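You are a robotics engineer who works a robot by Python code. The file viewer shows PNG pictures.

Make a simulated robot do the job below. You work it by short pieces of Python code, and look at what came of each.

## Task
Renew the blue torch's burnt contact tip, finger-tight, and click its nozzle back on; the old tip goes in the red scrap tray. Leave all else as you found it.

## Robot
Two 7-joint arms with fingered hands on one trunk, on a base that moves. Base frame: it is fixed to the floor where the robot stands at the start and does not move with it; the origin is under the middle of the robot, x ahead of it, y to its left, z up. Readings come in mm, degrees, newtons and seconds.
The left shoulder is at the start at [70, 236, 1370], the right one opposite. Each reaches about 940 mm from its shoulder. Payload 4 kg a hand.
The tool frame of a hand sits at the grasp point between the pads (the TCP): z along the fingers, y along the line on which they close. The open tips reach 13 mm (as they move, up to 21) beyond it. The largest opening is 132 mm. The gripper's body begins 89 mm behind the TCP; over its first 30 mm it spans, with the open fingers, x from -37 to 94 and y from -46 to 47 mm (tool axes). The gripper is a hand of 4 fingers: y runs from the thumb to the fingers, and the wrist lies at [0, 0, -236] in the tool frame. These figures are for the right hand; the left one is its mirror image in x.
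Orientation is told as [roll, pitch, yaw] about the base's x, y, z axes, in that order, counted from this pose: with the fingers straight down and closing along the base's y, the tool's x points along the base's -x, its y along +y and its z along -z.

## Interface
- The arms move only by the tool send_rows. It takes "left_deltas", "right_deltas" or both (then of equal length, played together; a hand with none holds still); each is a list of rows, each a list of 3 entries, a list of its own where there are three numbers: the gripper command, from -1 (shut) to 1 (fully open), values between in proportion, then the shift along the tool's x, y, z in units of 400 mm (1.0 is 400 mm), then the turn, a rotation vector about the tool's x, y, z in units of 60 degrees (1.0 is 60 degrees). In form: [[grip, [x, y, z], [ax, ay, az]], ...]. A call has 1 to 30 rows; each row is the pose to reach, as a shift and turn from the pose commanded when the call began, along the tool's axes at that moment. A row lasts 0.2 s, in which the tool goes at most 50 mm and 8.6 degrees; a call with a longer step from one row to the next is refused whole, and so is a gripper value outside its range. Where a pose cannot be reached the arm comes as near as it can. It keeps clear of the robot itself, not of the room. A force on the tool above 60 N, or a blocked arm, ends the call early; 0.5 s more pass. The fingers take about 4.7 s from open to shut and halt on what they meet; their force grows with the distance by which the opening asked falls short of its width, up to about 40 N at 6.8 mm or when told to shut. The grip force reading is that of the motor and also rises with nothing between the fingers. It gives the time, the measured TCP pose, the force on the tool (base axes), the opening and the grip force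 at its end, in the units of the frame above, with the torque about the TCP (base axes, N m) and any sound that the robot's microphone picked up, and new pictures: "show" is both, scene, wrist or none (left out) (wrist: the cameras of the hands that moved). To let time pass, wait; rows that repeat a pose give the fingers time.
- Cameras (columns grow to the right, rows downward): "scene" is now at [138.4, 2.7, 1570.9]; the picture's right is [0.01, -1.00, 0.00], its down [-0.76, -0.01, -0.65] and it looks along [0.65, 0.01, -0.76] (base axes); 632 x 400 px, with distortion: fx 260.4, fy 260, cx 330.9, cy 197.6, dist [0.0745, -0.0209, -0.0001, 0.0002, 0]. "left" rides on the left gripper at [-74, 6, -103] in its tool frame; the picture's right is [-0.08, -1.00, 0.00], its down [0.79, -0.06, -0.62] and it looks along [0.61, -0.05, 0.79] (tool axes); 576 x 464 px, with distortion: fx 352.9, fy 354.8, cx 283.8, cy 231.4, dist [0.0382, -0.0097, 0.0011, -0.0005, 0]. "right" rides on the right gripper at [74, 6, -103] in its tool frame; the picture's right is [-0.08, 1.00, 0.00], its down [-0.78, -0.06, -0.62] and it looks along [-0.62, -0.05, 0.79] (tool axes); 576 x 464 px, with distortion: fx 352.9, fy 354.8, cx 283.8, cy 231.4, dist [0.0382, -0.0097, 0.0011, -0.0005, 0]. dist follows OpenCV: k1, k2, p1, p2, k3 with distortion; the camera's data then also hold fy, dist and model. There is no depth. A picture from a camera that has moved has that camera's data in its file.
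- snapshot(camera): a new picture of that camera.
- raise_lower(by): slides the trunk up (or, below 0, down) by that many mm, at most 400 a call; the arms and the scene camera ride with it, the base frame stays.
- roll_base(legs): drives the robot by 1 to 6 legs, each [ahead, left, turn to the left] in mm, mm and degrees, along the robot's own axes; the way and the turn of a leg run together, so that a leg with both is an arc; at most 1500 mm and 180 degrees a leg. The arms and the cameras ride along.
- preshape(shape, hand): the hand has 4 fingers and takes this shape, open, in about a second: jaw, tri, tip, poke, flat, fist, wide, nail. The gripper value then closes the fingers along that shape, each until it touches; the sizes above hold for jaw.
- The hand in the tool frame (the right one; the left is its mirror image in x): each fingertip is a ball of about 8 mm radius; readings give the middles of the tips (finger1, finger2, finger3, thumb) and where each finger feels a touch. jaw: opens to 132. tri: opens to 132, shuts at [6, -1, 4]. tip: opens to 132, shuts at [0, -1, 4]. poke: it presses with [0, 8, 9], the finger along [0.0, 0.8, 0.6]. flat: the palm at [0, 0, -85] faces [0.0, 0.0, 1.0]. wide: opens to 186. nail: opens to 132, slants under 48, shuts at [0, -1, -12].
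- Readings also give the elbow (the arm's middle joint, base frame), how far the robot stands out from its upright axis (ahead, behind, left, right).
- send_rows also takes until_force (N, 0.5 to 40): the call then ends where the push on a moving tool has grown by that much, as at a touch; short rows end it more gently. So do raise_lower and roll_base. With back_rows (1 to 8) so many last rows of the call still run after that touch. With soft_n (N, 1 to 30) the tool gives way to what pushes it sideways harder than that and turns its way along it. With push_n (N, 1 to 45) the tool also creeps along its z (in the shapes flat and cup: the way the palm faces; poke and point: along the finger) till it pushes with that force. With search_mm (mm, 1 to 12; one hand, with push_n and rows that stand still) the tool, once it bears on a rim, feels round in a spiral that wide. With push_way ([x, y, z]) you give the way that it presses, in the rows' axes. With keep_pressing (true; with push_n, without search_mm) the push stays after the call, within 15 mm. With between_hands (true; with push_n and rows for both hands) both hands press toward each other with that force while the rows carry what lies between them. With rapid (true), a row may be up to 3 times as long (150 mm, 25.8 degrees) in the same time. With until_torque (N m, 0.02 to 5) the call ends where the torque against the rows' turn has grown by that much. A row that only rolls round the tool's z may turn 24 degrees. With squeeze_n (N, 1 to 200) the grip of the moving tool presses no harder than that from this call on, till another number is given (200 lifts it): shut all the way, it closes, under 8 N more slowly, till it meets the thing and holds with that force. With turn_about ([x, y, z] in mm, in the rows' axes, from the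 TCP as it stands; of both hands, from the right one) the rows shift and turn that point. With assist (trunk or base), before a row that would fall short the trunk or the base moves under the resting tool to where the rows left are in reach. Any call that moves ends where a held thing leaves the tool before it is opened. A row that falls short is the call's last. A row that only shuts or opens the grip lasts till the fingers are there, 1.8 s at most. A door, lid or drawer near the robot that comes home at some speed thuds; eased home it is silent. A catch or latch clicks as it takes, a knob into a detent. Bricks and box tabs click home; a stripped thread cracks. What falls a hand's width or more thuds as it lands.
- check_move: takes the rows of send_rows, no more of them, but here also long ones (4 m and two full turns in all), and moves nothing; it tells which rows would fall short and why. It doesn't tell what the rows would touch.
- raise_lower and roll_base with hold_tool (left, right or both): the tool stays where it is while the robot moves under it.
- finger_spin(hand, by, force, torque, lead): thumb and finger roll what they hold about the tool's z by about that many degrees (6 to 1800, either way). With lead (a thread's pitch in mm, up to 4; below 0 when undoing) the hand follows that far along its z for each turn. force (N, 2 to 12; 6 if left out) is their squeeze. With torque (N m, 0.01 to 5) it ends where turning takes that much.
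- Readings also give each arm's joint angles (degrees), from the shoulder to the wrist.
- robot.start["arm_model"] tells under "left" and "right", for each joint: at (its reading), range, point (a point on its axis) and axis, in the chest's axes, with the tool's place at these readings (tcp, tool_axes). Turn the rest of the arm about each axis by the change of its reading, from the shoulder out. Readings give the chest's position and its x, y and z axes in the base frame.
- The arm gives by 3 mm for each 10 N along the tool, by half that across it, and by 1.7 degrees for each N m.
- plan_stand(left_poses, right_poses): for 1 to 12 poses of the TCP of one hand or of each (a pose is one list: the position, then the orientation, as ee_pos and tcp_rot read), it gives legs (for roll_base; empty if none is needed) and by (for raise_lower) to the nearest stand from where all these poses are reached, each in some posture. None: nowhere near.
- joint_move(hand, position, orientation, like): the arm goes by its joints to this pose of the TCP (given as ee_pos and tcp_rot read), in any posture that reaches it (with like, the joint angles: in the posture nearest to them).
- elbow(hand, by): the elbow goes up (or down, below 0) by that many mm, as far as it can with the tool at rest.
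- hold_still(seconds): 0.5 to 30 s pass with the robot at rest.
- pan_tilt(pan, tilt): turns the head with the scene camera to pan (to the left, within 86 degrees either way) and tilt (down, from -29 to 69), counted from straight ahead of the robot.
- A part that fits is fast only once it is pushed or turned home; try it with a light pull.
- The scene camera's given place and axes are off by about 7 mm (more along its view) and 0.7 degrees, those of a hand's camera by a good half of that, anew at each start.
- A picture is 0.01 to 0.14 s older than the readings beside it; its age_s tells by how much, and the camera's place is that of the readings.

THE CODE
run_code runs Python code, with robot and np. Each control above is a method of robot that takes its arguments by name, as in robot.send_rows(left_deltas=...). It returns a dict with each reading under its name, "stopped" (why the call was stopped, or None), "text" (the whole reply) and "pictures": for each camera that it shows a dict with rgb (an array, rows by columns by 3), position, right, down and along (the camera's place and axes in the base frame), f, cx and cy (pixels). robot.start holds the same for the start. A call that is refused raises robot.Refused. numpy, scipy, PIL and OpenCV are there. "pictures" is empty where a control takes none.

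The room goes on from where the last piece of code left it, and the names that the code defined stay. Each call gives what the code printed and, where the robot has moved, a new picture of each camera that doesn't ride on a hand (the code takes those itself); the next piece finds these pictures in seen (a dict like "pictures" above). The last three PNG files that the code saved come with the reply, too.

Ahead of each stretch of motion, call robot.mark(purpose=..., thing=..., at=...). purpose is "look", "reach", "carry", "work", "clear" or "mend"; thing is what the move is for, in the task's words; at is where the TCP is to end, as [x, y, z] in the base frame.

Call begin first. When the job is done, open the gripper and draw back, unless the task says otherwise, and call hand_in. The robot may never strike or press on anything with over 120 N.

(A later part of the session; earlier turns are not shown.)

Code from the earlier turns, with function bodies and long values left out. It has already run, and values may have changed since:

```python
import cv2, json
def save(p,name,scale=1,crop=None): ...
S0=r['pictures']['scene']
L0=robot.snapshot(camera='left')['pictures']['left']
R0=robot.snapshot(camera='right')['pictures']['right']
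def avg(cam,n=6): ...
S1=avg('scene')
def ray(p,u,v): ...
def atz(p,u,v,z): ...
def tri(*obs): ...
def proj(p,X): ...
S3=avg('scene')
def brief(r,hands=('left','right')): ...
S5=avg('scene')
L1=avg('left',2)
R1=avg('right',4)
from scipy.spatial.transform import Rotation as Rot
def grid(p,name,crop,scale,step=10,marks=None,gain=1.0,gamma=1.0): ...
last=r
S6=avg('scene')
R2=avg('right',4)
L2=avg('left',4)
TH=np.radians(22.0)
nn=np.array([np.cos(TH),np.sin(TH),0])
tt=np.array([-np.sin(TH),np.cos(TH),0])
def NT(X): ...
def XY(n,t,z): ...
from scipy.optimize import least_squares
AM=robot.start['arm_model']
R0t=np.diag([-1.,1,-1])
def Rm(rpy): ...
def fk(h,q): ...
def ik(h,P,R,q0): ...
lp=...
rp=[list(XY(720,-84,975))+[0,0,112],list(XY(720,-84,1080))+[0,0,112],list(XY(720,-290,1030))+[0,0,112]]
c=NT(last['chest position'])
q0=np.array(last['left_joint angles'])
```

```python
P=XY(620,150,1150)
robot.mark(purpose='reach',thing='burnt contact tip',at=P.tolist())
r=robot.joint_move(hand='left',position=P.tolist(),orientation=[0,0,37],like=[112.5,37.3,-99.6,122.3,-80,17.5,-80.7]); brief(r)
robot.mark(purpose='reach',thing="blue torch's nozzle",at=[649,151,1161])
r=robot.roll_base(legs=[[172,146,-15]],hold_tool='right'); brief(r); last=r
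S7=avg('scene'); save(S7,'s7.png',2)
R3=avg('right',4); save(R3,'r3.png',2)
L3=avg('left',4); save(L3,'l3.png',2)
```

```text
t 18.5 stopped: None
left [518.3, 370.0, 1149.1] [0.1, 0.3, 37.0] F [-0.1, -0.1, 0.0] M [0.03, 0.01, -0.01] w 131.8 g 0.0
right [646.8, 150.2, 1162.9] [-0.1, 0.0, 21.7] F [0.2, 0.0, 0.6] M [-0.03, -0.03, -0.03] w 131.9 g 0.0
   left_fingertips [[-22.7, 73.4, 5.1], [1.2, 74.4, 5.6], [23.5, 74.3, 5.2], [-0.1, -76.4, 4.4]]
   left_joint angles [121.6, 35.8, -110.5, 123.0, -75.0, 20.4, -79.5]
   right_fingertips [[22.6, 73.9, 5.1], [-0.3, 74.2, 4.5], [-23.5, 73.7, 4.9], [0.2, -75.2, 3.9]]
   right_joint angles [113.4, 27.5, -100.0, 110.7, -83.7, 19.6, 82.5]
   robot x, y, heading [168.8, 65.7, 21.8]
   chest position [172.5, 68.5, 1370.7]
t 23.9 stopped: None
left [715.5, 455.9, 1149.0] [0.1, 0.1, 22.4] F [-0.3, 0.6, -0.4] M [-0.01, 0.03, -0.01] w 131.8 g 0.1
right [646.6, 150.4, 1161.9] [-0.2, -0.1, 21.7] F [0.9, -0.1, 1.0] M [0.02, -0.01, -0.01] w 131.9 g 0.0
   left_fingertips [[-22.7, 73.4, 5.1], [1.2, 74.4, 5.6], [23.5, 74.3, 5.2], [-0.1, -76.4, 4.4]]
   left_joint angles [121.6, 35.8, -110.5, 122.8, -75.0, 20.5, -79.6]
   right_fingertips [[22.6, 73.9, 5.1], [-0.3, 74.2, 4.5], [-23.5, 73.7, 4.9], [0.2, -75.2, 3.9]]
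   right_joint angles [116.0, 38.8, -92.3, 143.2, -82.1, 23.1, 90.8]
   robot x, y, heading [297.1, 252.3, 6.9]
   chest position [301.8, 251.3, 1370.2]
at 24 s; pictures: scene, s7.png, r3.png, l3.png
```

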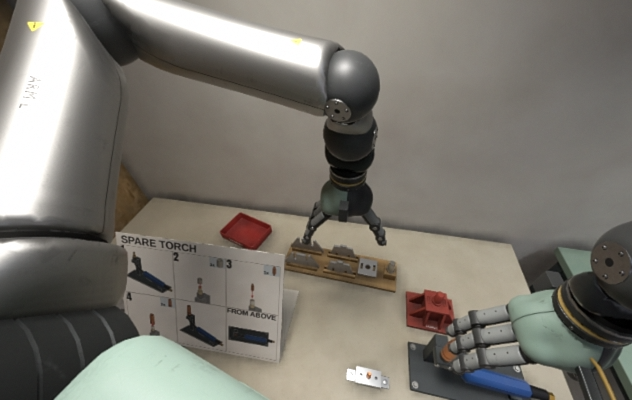

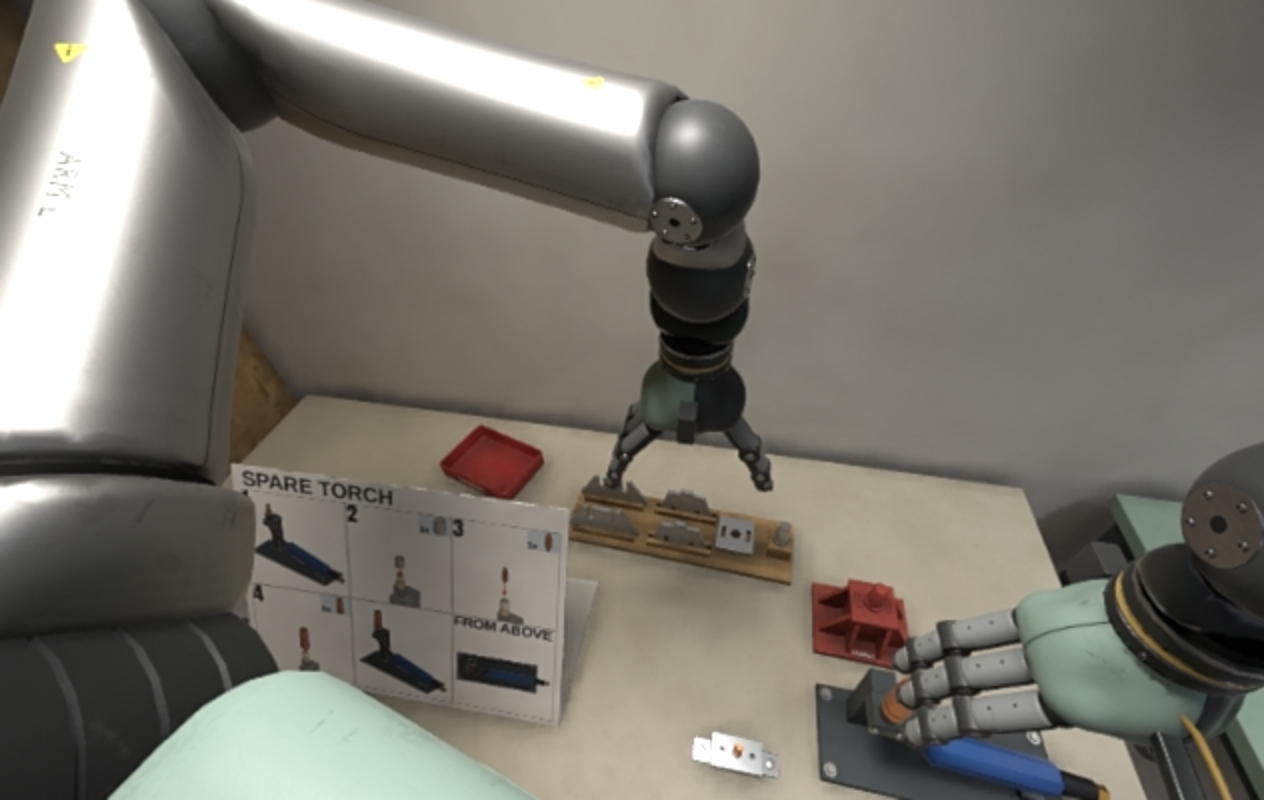

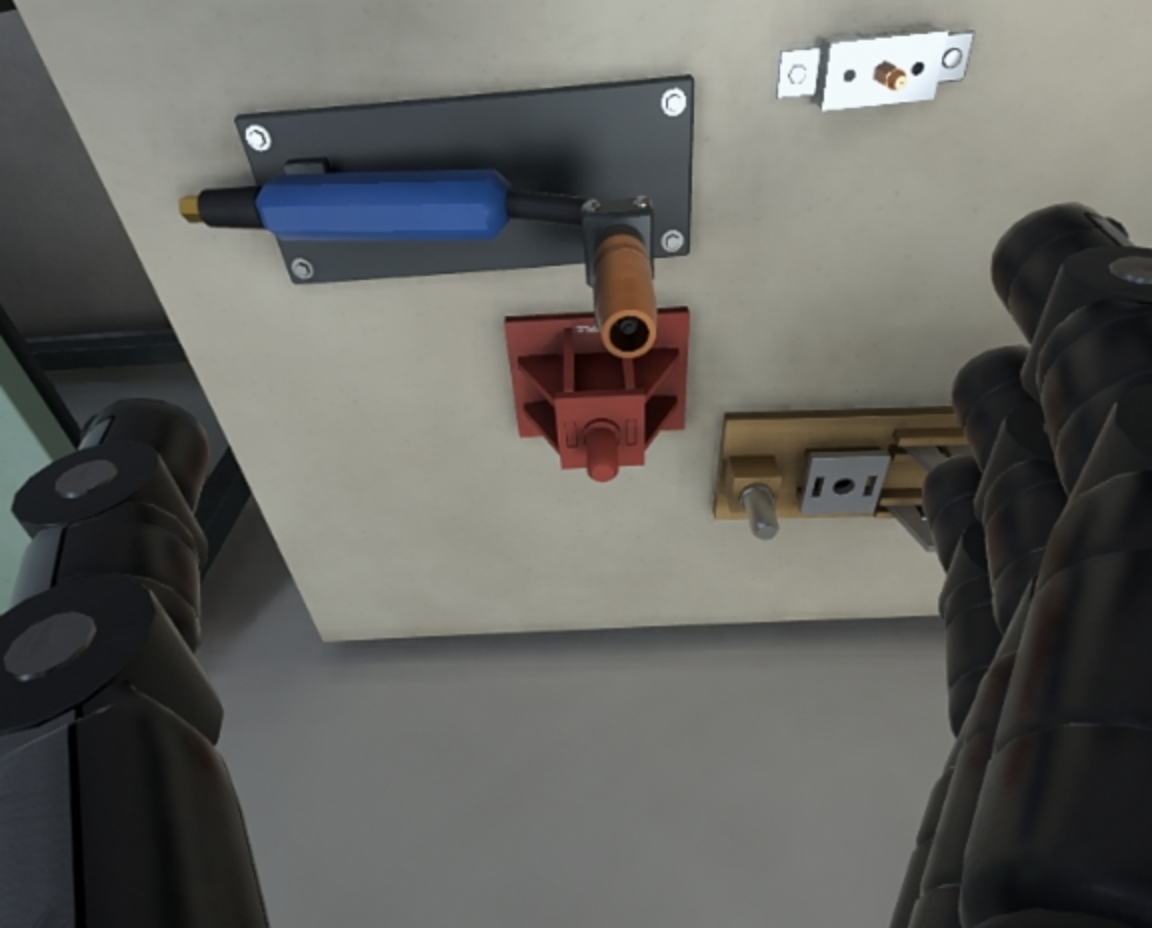

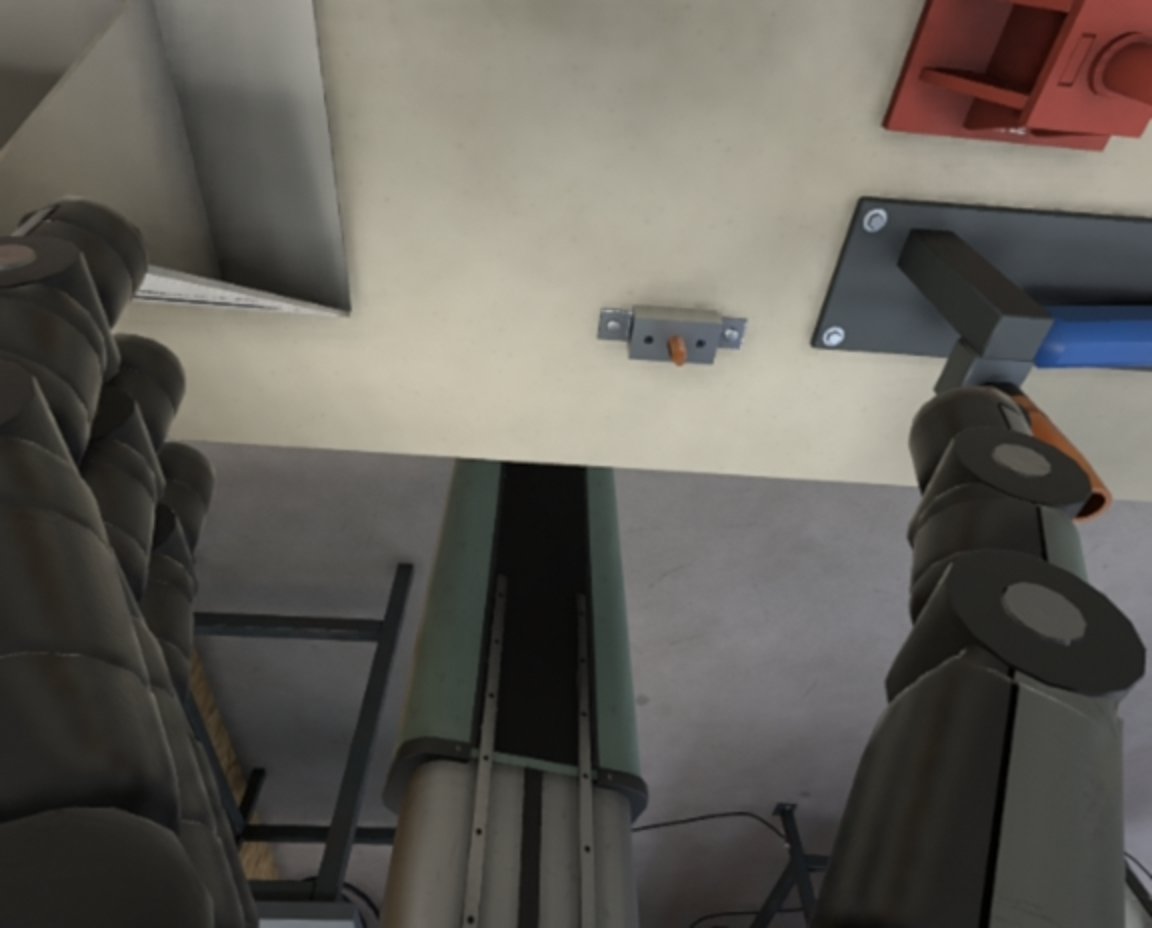

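```python
G={'left':1.0,'right':1.0}
def g_of(w): return float(np.clip(w/66.0-1,-1,1))
def pose(h,r=None):
    r=r or last; return np.array(r[h+'_ee_pos'],float),Rm(r[h+'_tcp_rot'])
def rows_to(h,pts,rpy=None,grip=None,step=35,astep=7.0,n=None,ease=True):
    p0,R0_=pose(h); pts=[p0]+[np.array(p,float) for p in pts]
    rv=np.zeros(3) if rpy is None else Rot.from_matrix(R0_.T@Rm(rpy)).as_rotvec(degrees=True)
    P=np.array(pts)
    for _ in range(3 if len(pts)>2 else 0):
        Q=[P[0]]
        for a,b in zip(P[:-1],P[1:]): Q+= [.75*a+.25*b,.25*a+.75*b]
        P=np.array(Q+[P[-1]])
    s=np.r_[0,np.cumsum(np.linalg.norm(np.diff(P,axis=0),axis=1)+1e-9)]
    if n is None: n=int(max(2,np.ceil(s[-1]/step),np.ceil(np.linalg.norm(rv)/astep)))+(2 if ease else 0)
    n=min(n,30); w=np.ones(n)
    if ease and n>=5: w[0]=w[-1]=.35; w[1]=w[-2]=.75
    f=np.cumsum(w)/w.sum()
    g=G[h] if grip is None else grip
    return [[g,(R0_.T@(np.array([np.interp(k*s[-1],s,P[:,i]) for i in range(3)])-p0)/400).tolist(),(rv*k/60).tolist()] for k in f]
def send(show_=True,**kw):
    global last
    r=robot.send_rows(**kw); last=r
    hs=[h for h in('left','right') if h+'_deltas' in kw]
    for h in hs: G[h]=kw[h+'_deltas'][-1][0]
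    if show_:
        brief(r,hs)
        for h in hs: print('  NT',h,NT(r[h+'_ee_pos']))
    return r
def go(h,pts,rpy=None,grip=None,step=35,n=None,ease=True,**kw):
    return send(**{h+'_deltas':rows_to(h,pts,rpy,grip,step=step,n=n,ease=ease)},**kw)
def shot(cam,n=4):
    p=avg(cam,n); p['cam']=cam
    if cam!='scene': p['tcp'],p['R']=pose(cam); p['tips']=last[cam+'_fingertips']
    return p
for p,h in((R3,'right'),(L3,'left')): p['cam']=h; p['tcp'],p['R']=pose(h); p['tips']=last[h+'_fingertips']
print('tip',tri((R3,450,41),(L3,339.5,179.5)),'screw',tri((R3,336.5,50.5),(L3,416.5,168)),tri((R3,335.7,120),(L3,437,109.5)))
robot.mark(purpose='reach',thing="blue torch's nozzle",at=XY(720,-84,975).tolist())
last=robot.preshape(shape='tri',hand='right'); brief(last,['right'])
rows=rows_to('right',[XY(720,-84,1060)],[0,0,112],g_of(56))
print(robot.check_move(right_deltas=rows)['text'])
r=send(right_deltas=rows)
R4=shot('right'); save(R4,'r4.png',2)
L4=shot('left'); save(L4,'l4.png',2)
```

```text
tip (array([598.9, 318.2, 840.5]), [2.6, 2.6]) screw (array([647.5, 214.3, 801.9]), [1.8, 1.8]) (array([724.2, 245.6, 802.2]), [1.5, 1.5])
t 24.9 stopped: None
right [646.3, 150.4, 1162.0] [-0.2, -0.1, 21.7] F [-0.5, 0.7, 0.2] M [-0.01, -0.02, -0.03] w 132.0 g 0.1
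   right_fingertips [[22.6, 73.9, 5.1], [-0.3, 74.2, 4.5], [-23.0, 101.6, -10.7], [-0.2, -76.0, 4.4]]
   right_joint angles [116.0, 38.8, -92.3, 143.2, -82.1, 23.1, 90.8]
   robot x, y, heading [297.1, 252.2, 6.9]
   chest position [301.7, 251.4, 1370.2]
every row is in reach
right fingertips at the last pose, as now bent (base frame): [[638.0, 143.0, 1056.0], [630.0, 164.0, 1056.0], [595.0, 175.0, 1072.0], [769.0, 221.0, 1057.0]]
t 28.7 stopped: None
right [698.1, 191.4, 1061.0] [0.3, 0.2, 111.9] F [0.1, 0.5, 0.3] M [-0.01, -0.02, -0.03] w 55.3 g 0.0
   right_fingertips [[22.9, 34.9, 5.4], [0.8, 35.5, 5.3], [-22.3, 98.8, -8.9], [-0.7, -36.9, 2.9]]
   right_joint angles [112.9, 27.2, -115.0, 129.2, -66.8, 7.2, -5.9]
   right joints allow a turn about the tool's z of [180.0, -170.0]
   robot x, y, heading [297.1, 252.3, 6.9]
   chest position [302.1, 251.8, 1370.1]
  NT right [ 719.  -84. 1061.]
at 29 s; pictures: scene, r4.png, l4.png
```

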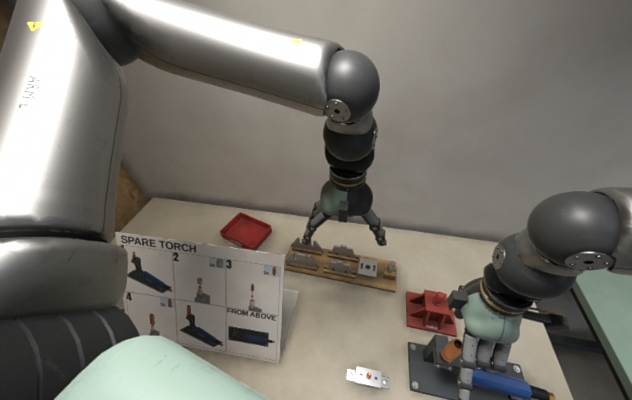

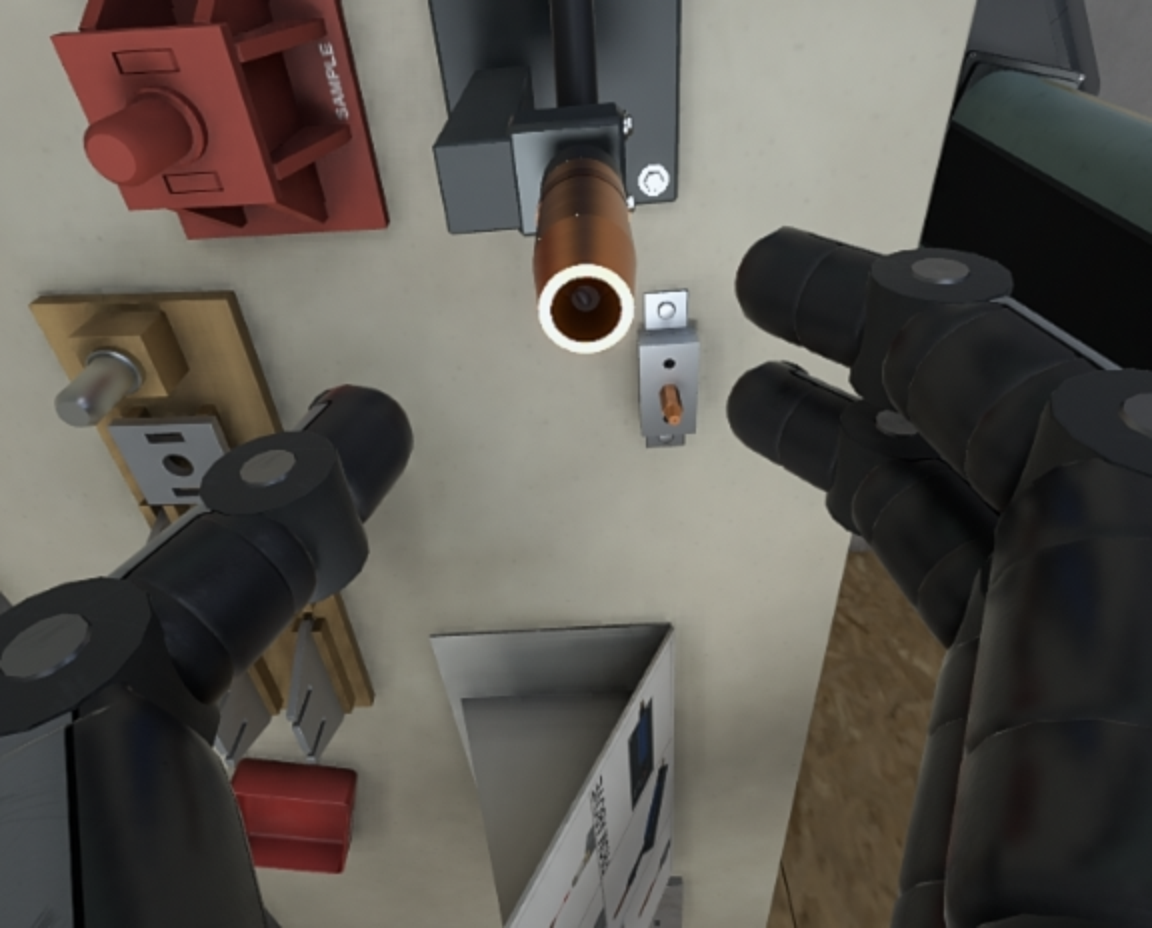

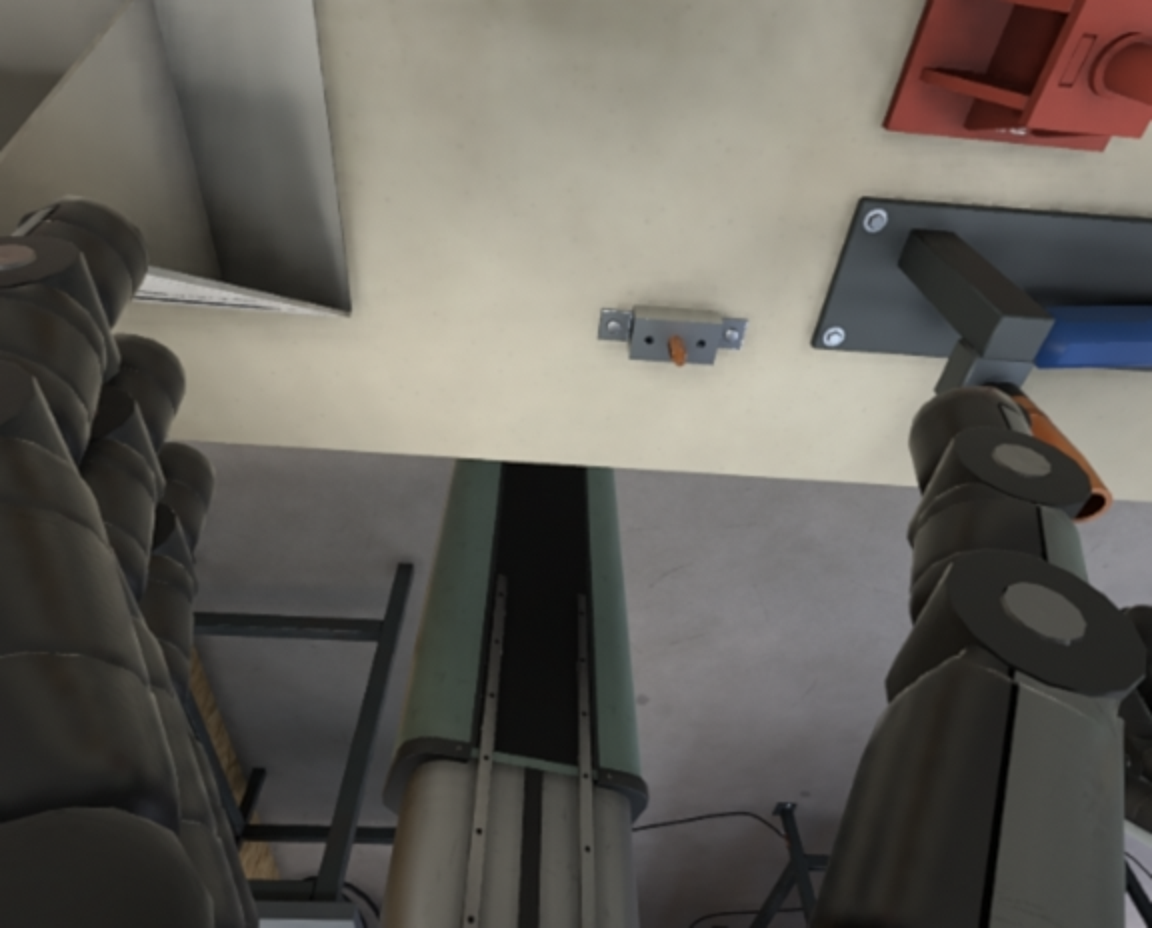

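```python
from scipy.ndimage import map_coordinates, gaussian_filter
def edges(p,c,r0,r1,a0=0,a1=360,sign=0,n=48,ch=None):
    a=np.asarray(p['rgb'],float); g=a.mean(2) if ch is None else a@np.array(ch,float)
    out=[]; rs=np.arange(r0,r1,.1)
    for th in np.radians(np.linspace(a0,a1,n,endpoint=False)):
        x=c[0]+rs*np.cos(th); y=c[1]+rs*np.sin(th)
        d=gaussian_filter(map_coordinates(g,[y,x],order=1),5,order=1,mode='nearest')
        d=np.abs(d) if sign==0 else d*sign
        i=np.argmax(d); out.append((x[i],y[i]))
    return np.array(out)
def ell(p,c,r0,r1,sign=0,**k):
    for _ in range(2):
        e=edges(p,c,r0,r1,sign=sign,**k); E=cv2.fitEllipse(e.astype('float32')); c=E[0]
    return np.round(E[0],2),np.round(E[1],1)
def ball(p,c,r0,r1,a0,a1,sign=1):
    e=edges(p,c,r0,r1,a0,a1,sign); D=np.array([ray(p,u,v)[1] for u,v in e])
    d0=ray(p,*c)[1]
    s=least_squares(lambda x:(np.arccos(D@(x[:3]/np.linalg.norm(x[:3])))-x[3])*353,np.r_[d0,.06],loss='soft_l1',f_scale=.3)
    d=s.x[:3]/np.linalg.norm(s.x[:3]); return proj(p,p['position']+d*100)[0],s.x[3],np.std(s.fun),e
np.set_printoptions(precision=2)
for p,lst in ((R4,[(0,(395,141),100,280),(1,(388,204),110,280),(3,(182,217),250,400)]),(R3,[(0,(527,131),130,290),(3,(78,222),270,370)])):
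    for i,c,a0,a1 in lst:
        uv,al,sd,e=ball(p,c,15,38,a0,a1); X=p['tcp']+p['R']@np.array(p['tips'][i]); dist=np.linalg.norm(X-p['position'])
        print(i,uv,'pred',proj(p,X)[0],'radius',dist*np.sin(al),sd)
print('cam in tool',R4['R'].T@(R4['position']-R4['tcp']),R3['R'].T@(R3['position']-R3['tcp']))
print(ell(R4,(293,154),12,21,1),ell(R4,(293,154),19,28,-1),ell(R3,(314,166),6,12,1))
grid(R4,'a.png',(210,30,365,230),6)
grid(R3,'b.png',(280,5,495,190),6)
grid(L3,'c.png',(290,90,570,270),5)
```

```text
0 [394.33 140.87] pred [383.3  144.36] radius 8.353340832892298 0.37591727106564393
1 [387.01 203.95] pred [379.16 201.76] radius 8.374638449006639 0.25407728263525825
3 [178.38 219.4 ] pred [182.64 221.48] radius 9.845908091313724 0.2609041025257791
0 [527.62 131.02] pred [508.98 132.7 ] radius 8.528755042273449 0.3727729403879754
3 [ 91.36 217.63] pred [ 78.86 221.49] radius 7.084022156896897 2.7700390176590757
cam in tool [  73.87    6.7  -102.61] [  72.81    6.62 -102.85]
(array([292.59, 154.28]), array([32.7, 35.5])) (array([292.59, 153.92]), array([44.5, 47.8])) (array([314.11, 166.47]), array([17.8, 19.9]))
at 29 s; pictures: a.png, b.png, c.png
```

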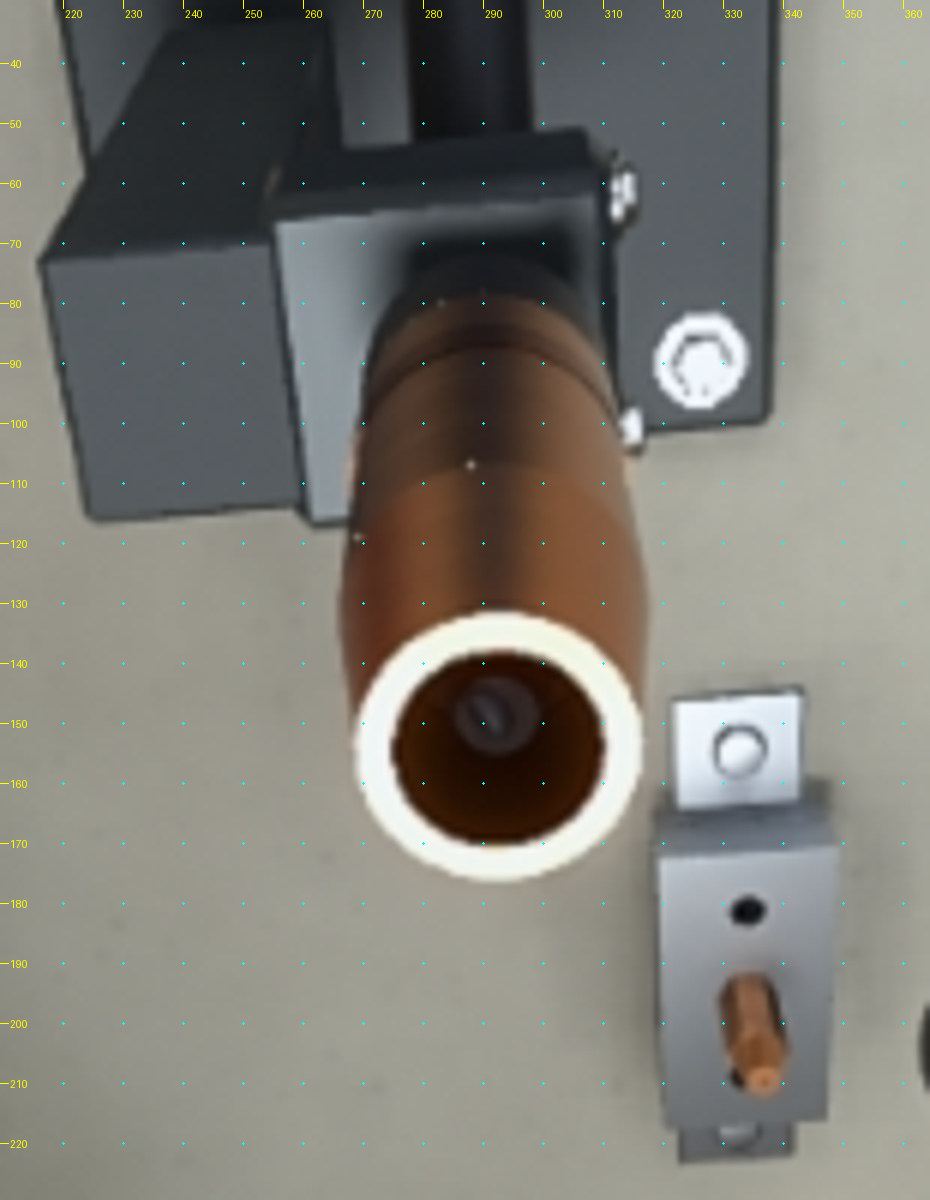

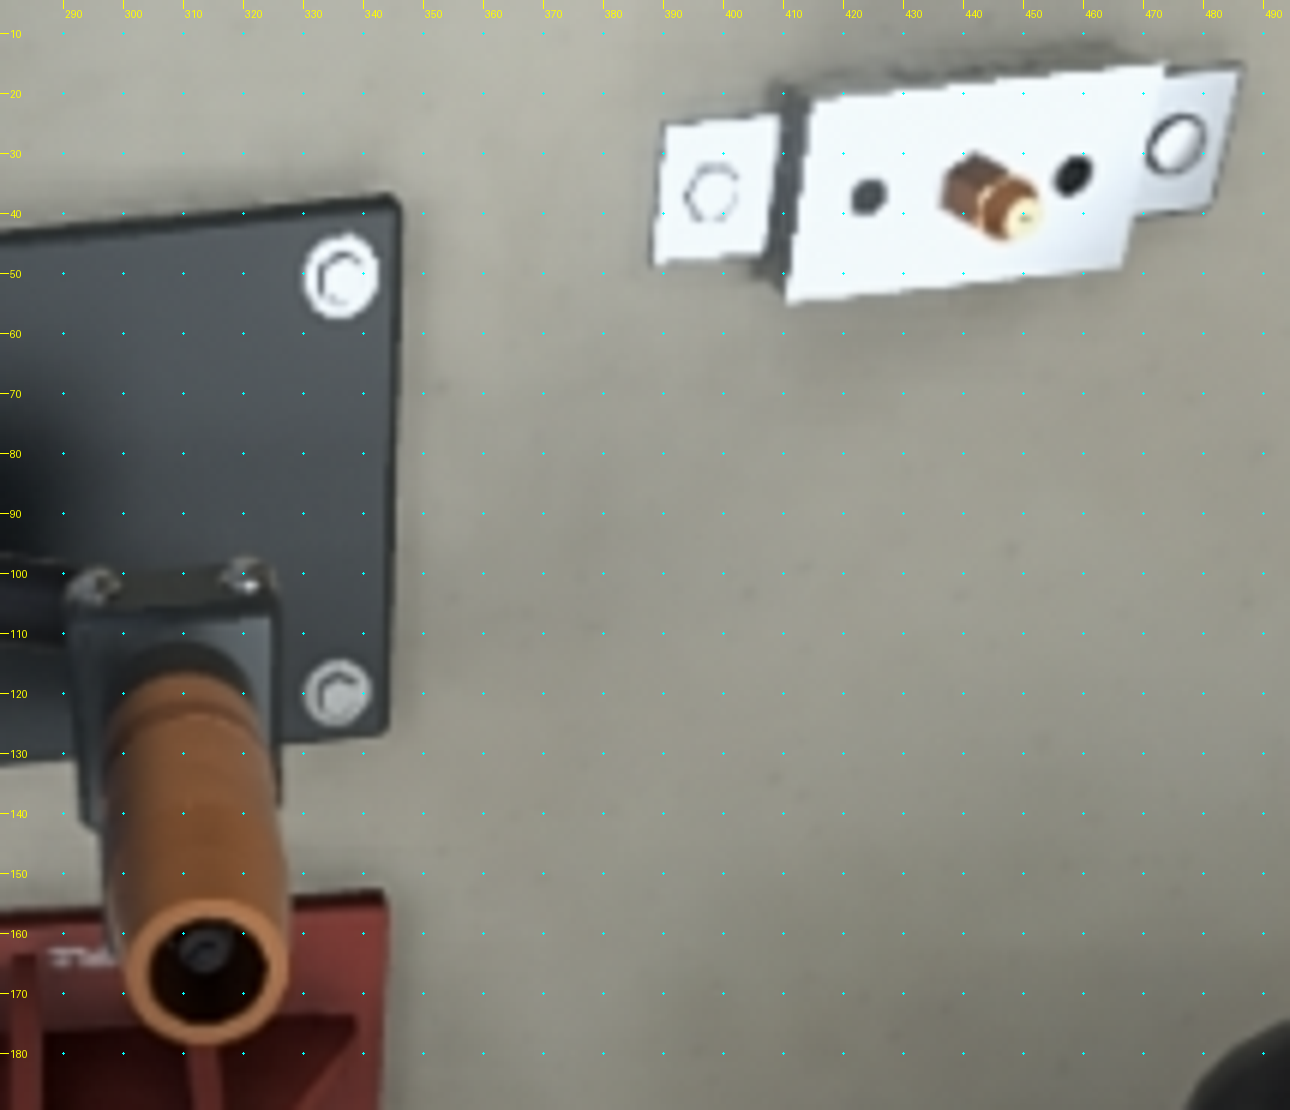

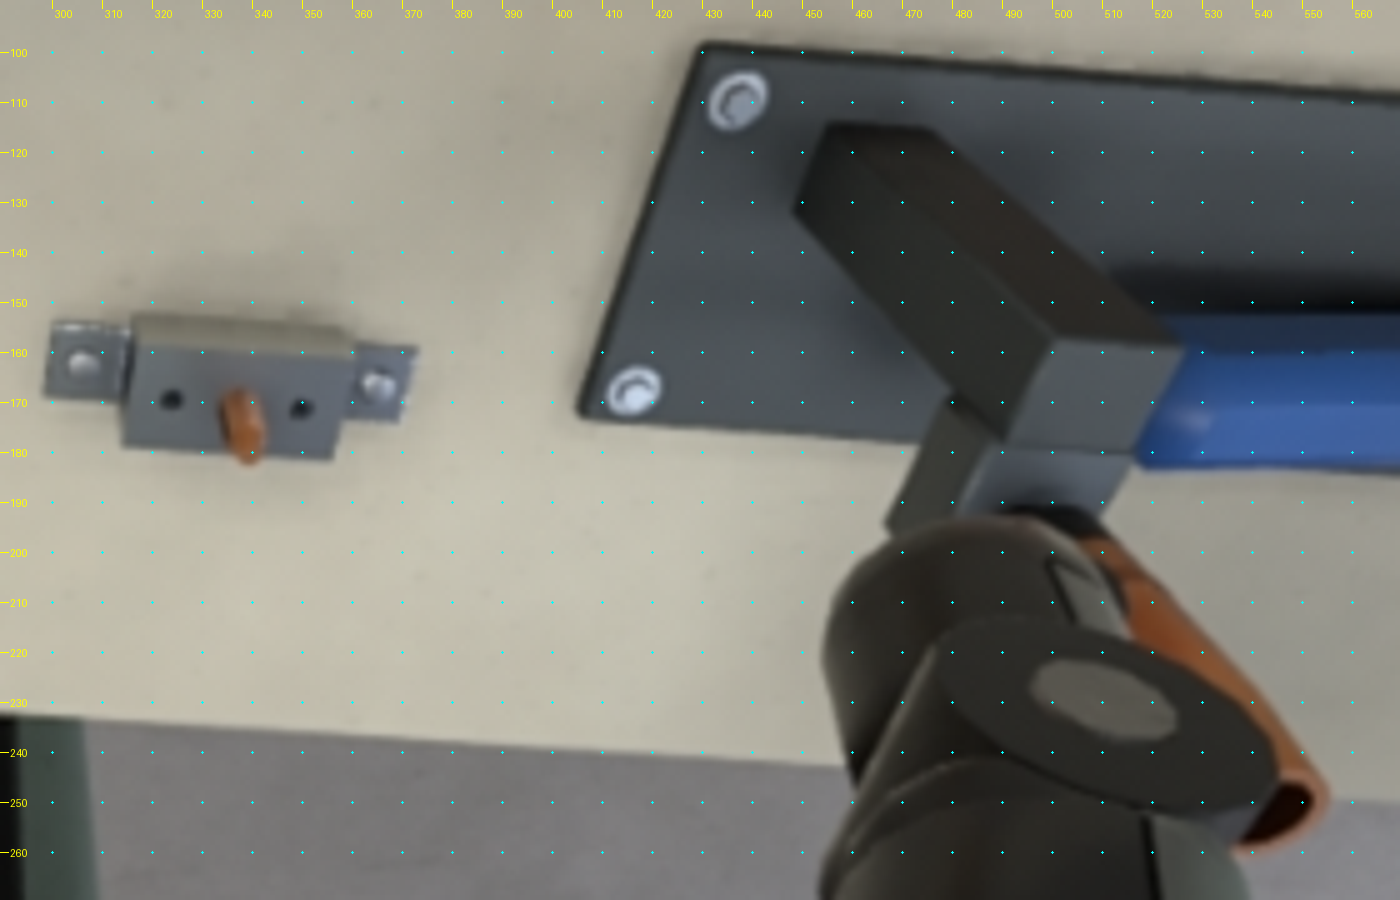

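```python
def CM(p): 
    M=np.stack([p['right'],p['down'],p['along']],1); U,_,V=np.linalg.svd(M); return U@V
MOUNT={}
for h,p in(('right',R0),('left',L0)):
    t0,r0=pose(h,robot.start); MOUNT[h]=(r0.T@(p['position']-t0),r0.T@CM(p)); print(h,MOUNT[h][0])
def toolpose(p):
    m,M=MOUNT[p['cam']]; R=CM(p)@M.T; return p['position']-R@m,R
for p in(R0,R1,R2): p['cam']='right'
for p in(L0,L1,L2): p['cam']='left'
for i,c,a0,a1 in [(0,(42,132),270,420),(3,(488,222),150,290)]:
    uv,al,sd,e=ball(L3,c,20,40,a0,a1); X=L3['tcp']+L3['R']@np.array(L3['tips'][i]); print(i,uv,proj(L3,X)[0],np.linalg.norm(X-L3['position'])*np.sin(al),sd)
    if i==0: lb0=uv
    else: lb3=uv
uv,al,sd,e=ball(R3,(72,227),22,38,260,365); print(uv,al,sd); rb3=uv
VIEWS={'R0':R0,'R1':R1,'R2':R2,'R3':R3,'R4':R4,'L3':L3}
OBS={'R0':dict(A=(352.3,218.7),K=(249.3,173.3)),
'R1':dict(A=(173.2,199),B=(335.8,187.3),C=(335.5,230.5),H1=(403.1,182.5),H2=(429.2,180.6),T=(422,191.7),N=(320.7,318.3),K=(62.5,112)),
'R2':dict(A=(129,71),B=(337,53.2),C=(336,122.3),H1=(424.3,40),H2=(458.4,36.5),T=(450.4,43.6),N=(314.8,169)),
'R3':dict(B=(336.3,50.5),C=(335.7,119.8),H1=(424.2,37.2),H2=(458.4,33.7),T=(450.3,40.8),N=(314.1,166.45),O=(313.7,162.8)),
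'R4':dict(B=(326.3,89.5),H1=(334.1,181.2),T=(336.7,209.5),N=(292.6,154.5),P1=(224,116),P2=(216,72.5),O=(292.3,149)),
'L3':dict(B=(416.5,167.7),C=(437.2,109.7),H1=(349.8,171.4),H2=(323.9,169.4),T=(339.3,180.3),N=(545,252.2),P1=(500.5,157.3),P2=(526.5,159))}
BALLS=[('right',R4['tips'][0],(394.33,140.87)),('right',R4['tips'][1],(387.01,203.95)),('right',R4['tips'][3],(178.38,219.4)),('right',R3['tips'][0],(527.6,131)),('right',R3['tips'][3],rb3),('left',L3['tips'][0],lb0),('left',L3['tips'][3],lb3)]
def shifted(p,d):
    M=CM(p); q=dict(p); q['position']=p['position']+M@d[:3]; M=M@Rot.from_rotvec(d[3:],degrees=True).as_matrix()
    q['right'],q['down'],q['along']=M.T; return q
def toolcam(h):
    q=dict(R0 if h=='right' else L0); q['position']=MOUNT[h][0]; q['right'],q['down'],q['along']=MOUNT[h][1].T; return q
def bundle(useballs=True,verbose=True):
    global CAL,PTS,VERR
    names=sorted({k for o in OBS.values() for k in o}); vs=list(OBS)
    X0=np.array([tri(*[(VIEWS[v],*OBS[v][k]) for v in vs if k in OBS[v]])[0] for k in names])
    def un(x): return {'right':x[:6],'left':x[6:12]},x[12:12+6*len(vs)].reshape(-1,6),x[12+6*len(vs):].reshape(-1,3)
    def f(x):
        c,e,X=un(x); r=[x[:12]/np.tile([2.5,2.5,3,.3,.3,.3],2),(e/[.4,.4,.4,.12,.12,.12]).ravel()]
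        for i,v in enumerate(vs):
            p=VIEWS[v]; q=shifted(p,c[p['cam']]+e[i]); ks=list(OBS[v])
            r.append(((proj(q,[X[names.index(k)] for k in ks])-[OBS[v][k] for k in ks])/.4).ravel())
        if useballs:
            for h,t,uv in BALLS: r.append((proj(shifted(toolcam(h),c[h]),t)[0]-uv)/2.0)
        return np.concatenate(r)
    s=least_squares(f,np.r_[np.zeros(12+6*len(vs)),X0.ravel()]); c,e,X=un(s.x)
    sd=np.sqrt(np.diag(np.linalg.inv(s.jac.T@s.jac))); cs,_,Xs=un(sd)
    CAL=c; PTS=dict(zip(names,X)); VERR=dict(zip(vs,e))
    if verbose:
        print('chi2',2*s.cost,'dof',len(s.fun)-len(s.x))
        for h in c: print(h,c[h],'+-',cs[h])
        for k,x,y in zip(names,X,Xs): print(k,NT(x),'+-',y)
bundle(False); bundle(True)
```

```text
right [  73.88    6.72 -103.98]
left [ -72.91    6.04 -104.84]
0 [ 40.04 128.19] [ 62.1  128.17] 8.58556478690979 0.8131639882287891
3 [487.9  221.02] [489.65 216.09] 11.418066918857981 2.1270911659722147
[ 72.9  225.07] 0.0634346886629464 0.28594864668843556
chi2 41.23385106847005 dof 45
right [-0.75 -0.19  3.44 -0.43 -0.42 -0.09] +- [0.69 1.4  1.77 0.12 0.15 0.15]
left [ 0.94  1.53 -1.8  -0.05  0.39  0.24] +- [1.79 1.84 2.   0.21 0.21 0.21]
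A [ 683.42 -295.84  810.53] +- [1.74 1.32 3.18]
B [683.65 -48.78 809.59] +- [0.8  0.77 3.29]
C [765.16 -48.9  809.68] +- [0.97 0.91 3.32]
H1 [676.81  45.96 820.2 ] +- [0.83 0.9  3.17]
H2 [676.96  82.36 819.95] +- [0.88 1.02 3.21]
K [ 545.38 -405.67  800.25] +- [2.56 1.93 4.34]
N [ 716.32  -87.53 1020.83] +- [0.62 0.58 2.33]
O [ 716.29  -87.04 1014.49] +- [0.63 0.61 2.43]
P1 [761.29 -73.55 928.51] +- [0.8  0.73 2.64]
P2 [ 761.14 -100.43  928.28] +- [0.83 0.75 2.69]
T [676.99  64.44 847.51] +- [0.82 0.92 3.01]
chi2 60.4425112291064 dof 59
right [-0.45 -2.54  7.88 -0.41 -0.35 -0.17] +- [0.42 0.36 0.54 0.11 0.13 0.13]
left [ 1.34 -1.37  4.52 -0.14  0.49  0.21] +- [0.76 0.65 0.63 0.19 0.18 0.16]
A [ 683.72 -295.01  806.88] +- [1.49 1.07 2.24]
B [683.2  -48.8  807.12] +- [0.68 0.67 1.81]
C [764.13 -48.79 807.24] +- [0.79 0.78 1.8 ]
H1 [676.23  45.34 817.64] +- [0.73 0.72 1.7 ]
H2 [676.3   81.49 817.45] +- [0.78 0.77 1.74]
K [ 546.38 -404.97  796.26] +- [2.19 1.75 3.71]
N [ 716.01  -87.14 1016.83] +- [0.45 0.47 0.81]
O [ 715.91  -86.74 1010.77] +- [0.46 0.52 0.95]
P1 [760.52 -73.14 925.04] +- [0.59 0.61 1.15]
P2 [760.42 -99.84 924.83] +- [0.6  0.61 1.22]
T [676.42  63.73 844.73] +- [0.72 0.7  1.54]
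at 29 s; pictures: none, as the robot has not moved
```

```python
def cal(p,v=None): return shifted(p,CAL[p['cam']]+(VERR[v] if v else 0))
def ring(c,z,r,n=36): a=np.linspace(0,2*np.pi,n,endpoint=False); return np.stack([c[0]+r*np.cos(a),c[1]+r*np.sin(a),np.full(n,z)],1)
N=PTS['N']; M=np.vstack([ring(N,N[2],10),ring(N,N[2]-26,12.5),ring(N,N[2]-76,12.5)])
grid(R1,'a.png',(295,245,345,330),11,marks=proj(cal(R1,'R1'),M))
grid(R4,'b.png',(250,55,335,185),8,marks=proj(cal(R4,'R4'),M))
grid(L3,'c.png',(480,175,570,270),9,marks=proj(cal(L3,'L3'),M))
```

```text
at 29 s; pictures: a.png, b.png, c.png
```

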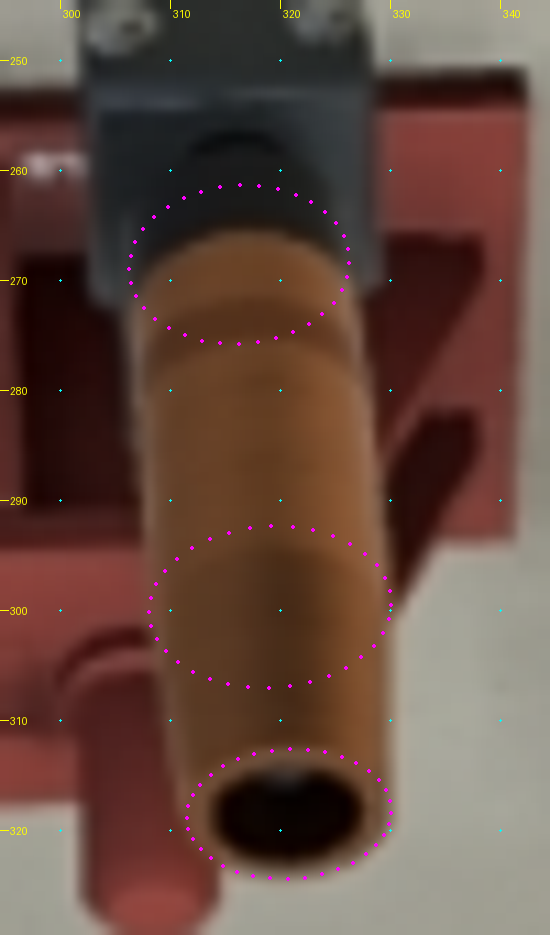

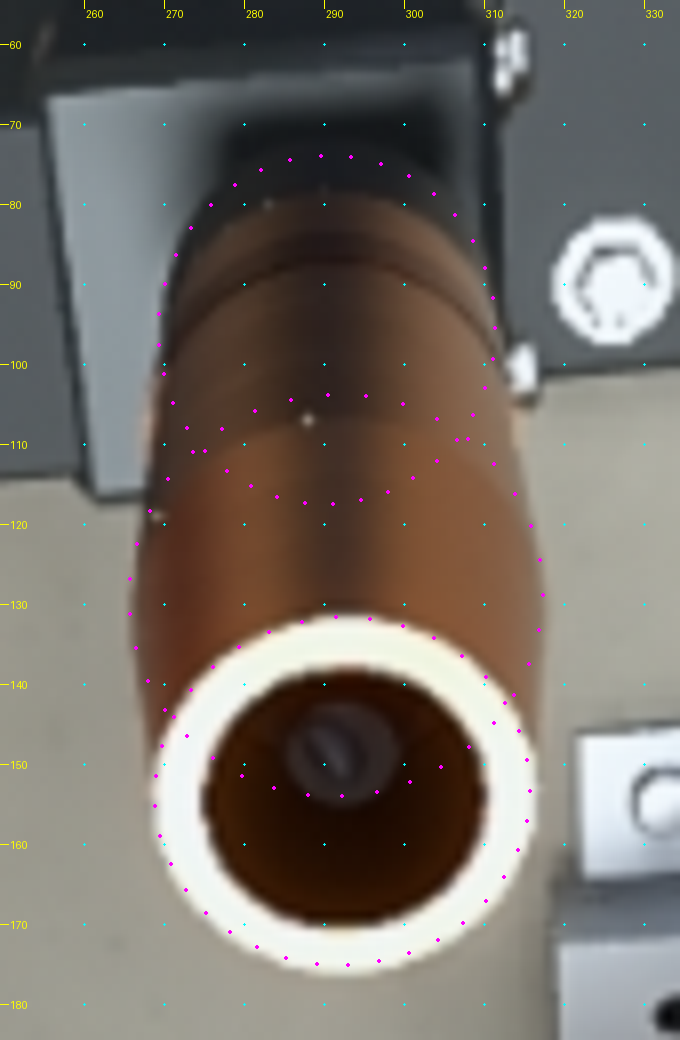

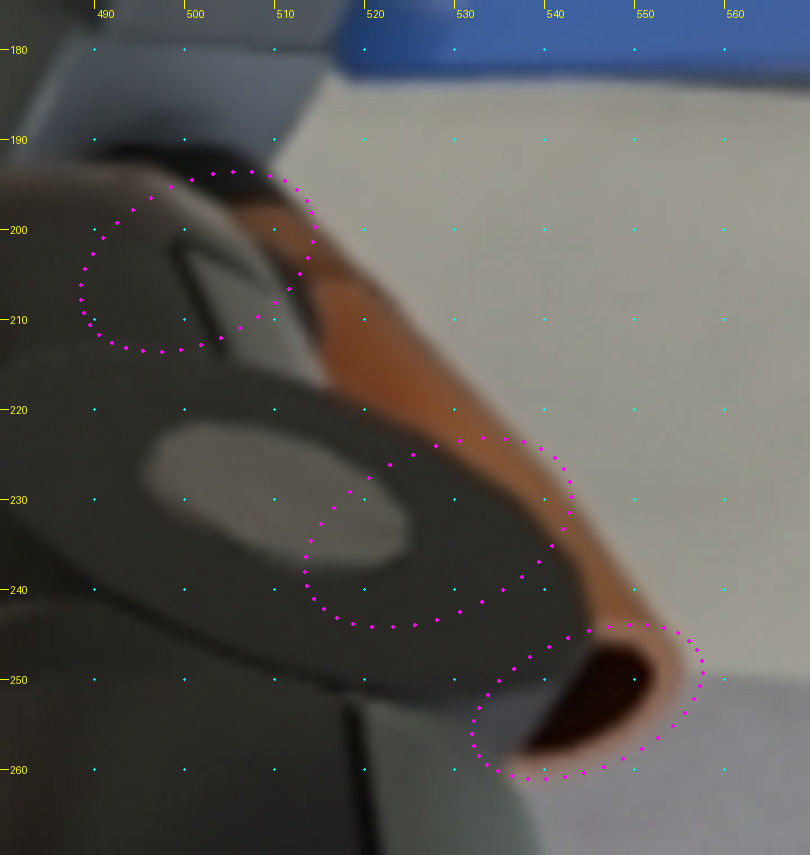

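```python
def hold(h,g=None,n=3): return [[G[h] if g is None else g,[0,0,0],[0,0,0]] for _ in range(n)]
robot.mark(purpose='reach',thing="blue torch's nozzle",at=XY(715,-80.2,984.5).tolist())
r=go('right',[XY(715,-80.2,984.5)],[0,0,112],g_of(42),step=20)
R5=shot('right'); print(NT(toolpose(R5)[0]))
c=ell(R5,proj(cal(R5),N)[0],18,38,1); print(c, proj(cal(R5),N), NT(atz(cal(R5),*c[0],N[2])))
grid(R5,'a.png',(100,80,480,400),3,step=20,marks=proj(cal(R5),M))
```

```text
t 30.3 stopped: None
right [693.4, 194.6, 985.5] [-0.1, 0.2, 112.4] F [-0.9, 1.5, -0.1] M [0.01, 0.0, 0.01] w 41.3 g 0.1
   right_fingertips [[23.3, 28.7, 5.5], [-0.1, 29.1, 4.9], [-23.3, 94.6, -5.1], [0.4, -29.3, 4.1]]
   right_joint angles [104.0, 24.1, -121.1, 125.4, -62.2, -3.8, -8.4]
   right joints allow a turn about the tool's z of [180.0, -170.0]
   robot x, y, heading [297.1, 252.3, 6.9]
   chest position [303.4, 252.5, 1371.0]
  NT right [715.81 -79.32 985.5 ]
[716.77 -81.3  983.77]
(array([285.  , 273.12]), array([58. , 71.4])) [[284.72 277.81]] [ 715.82  -88.8  1016.83]
at 30 s; pictures: scene, a.png
```

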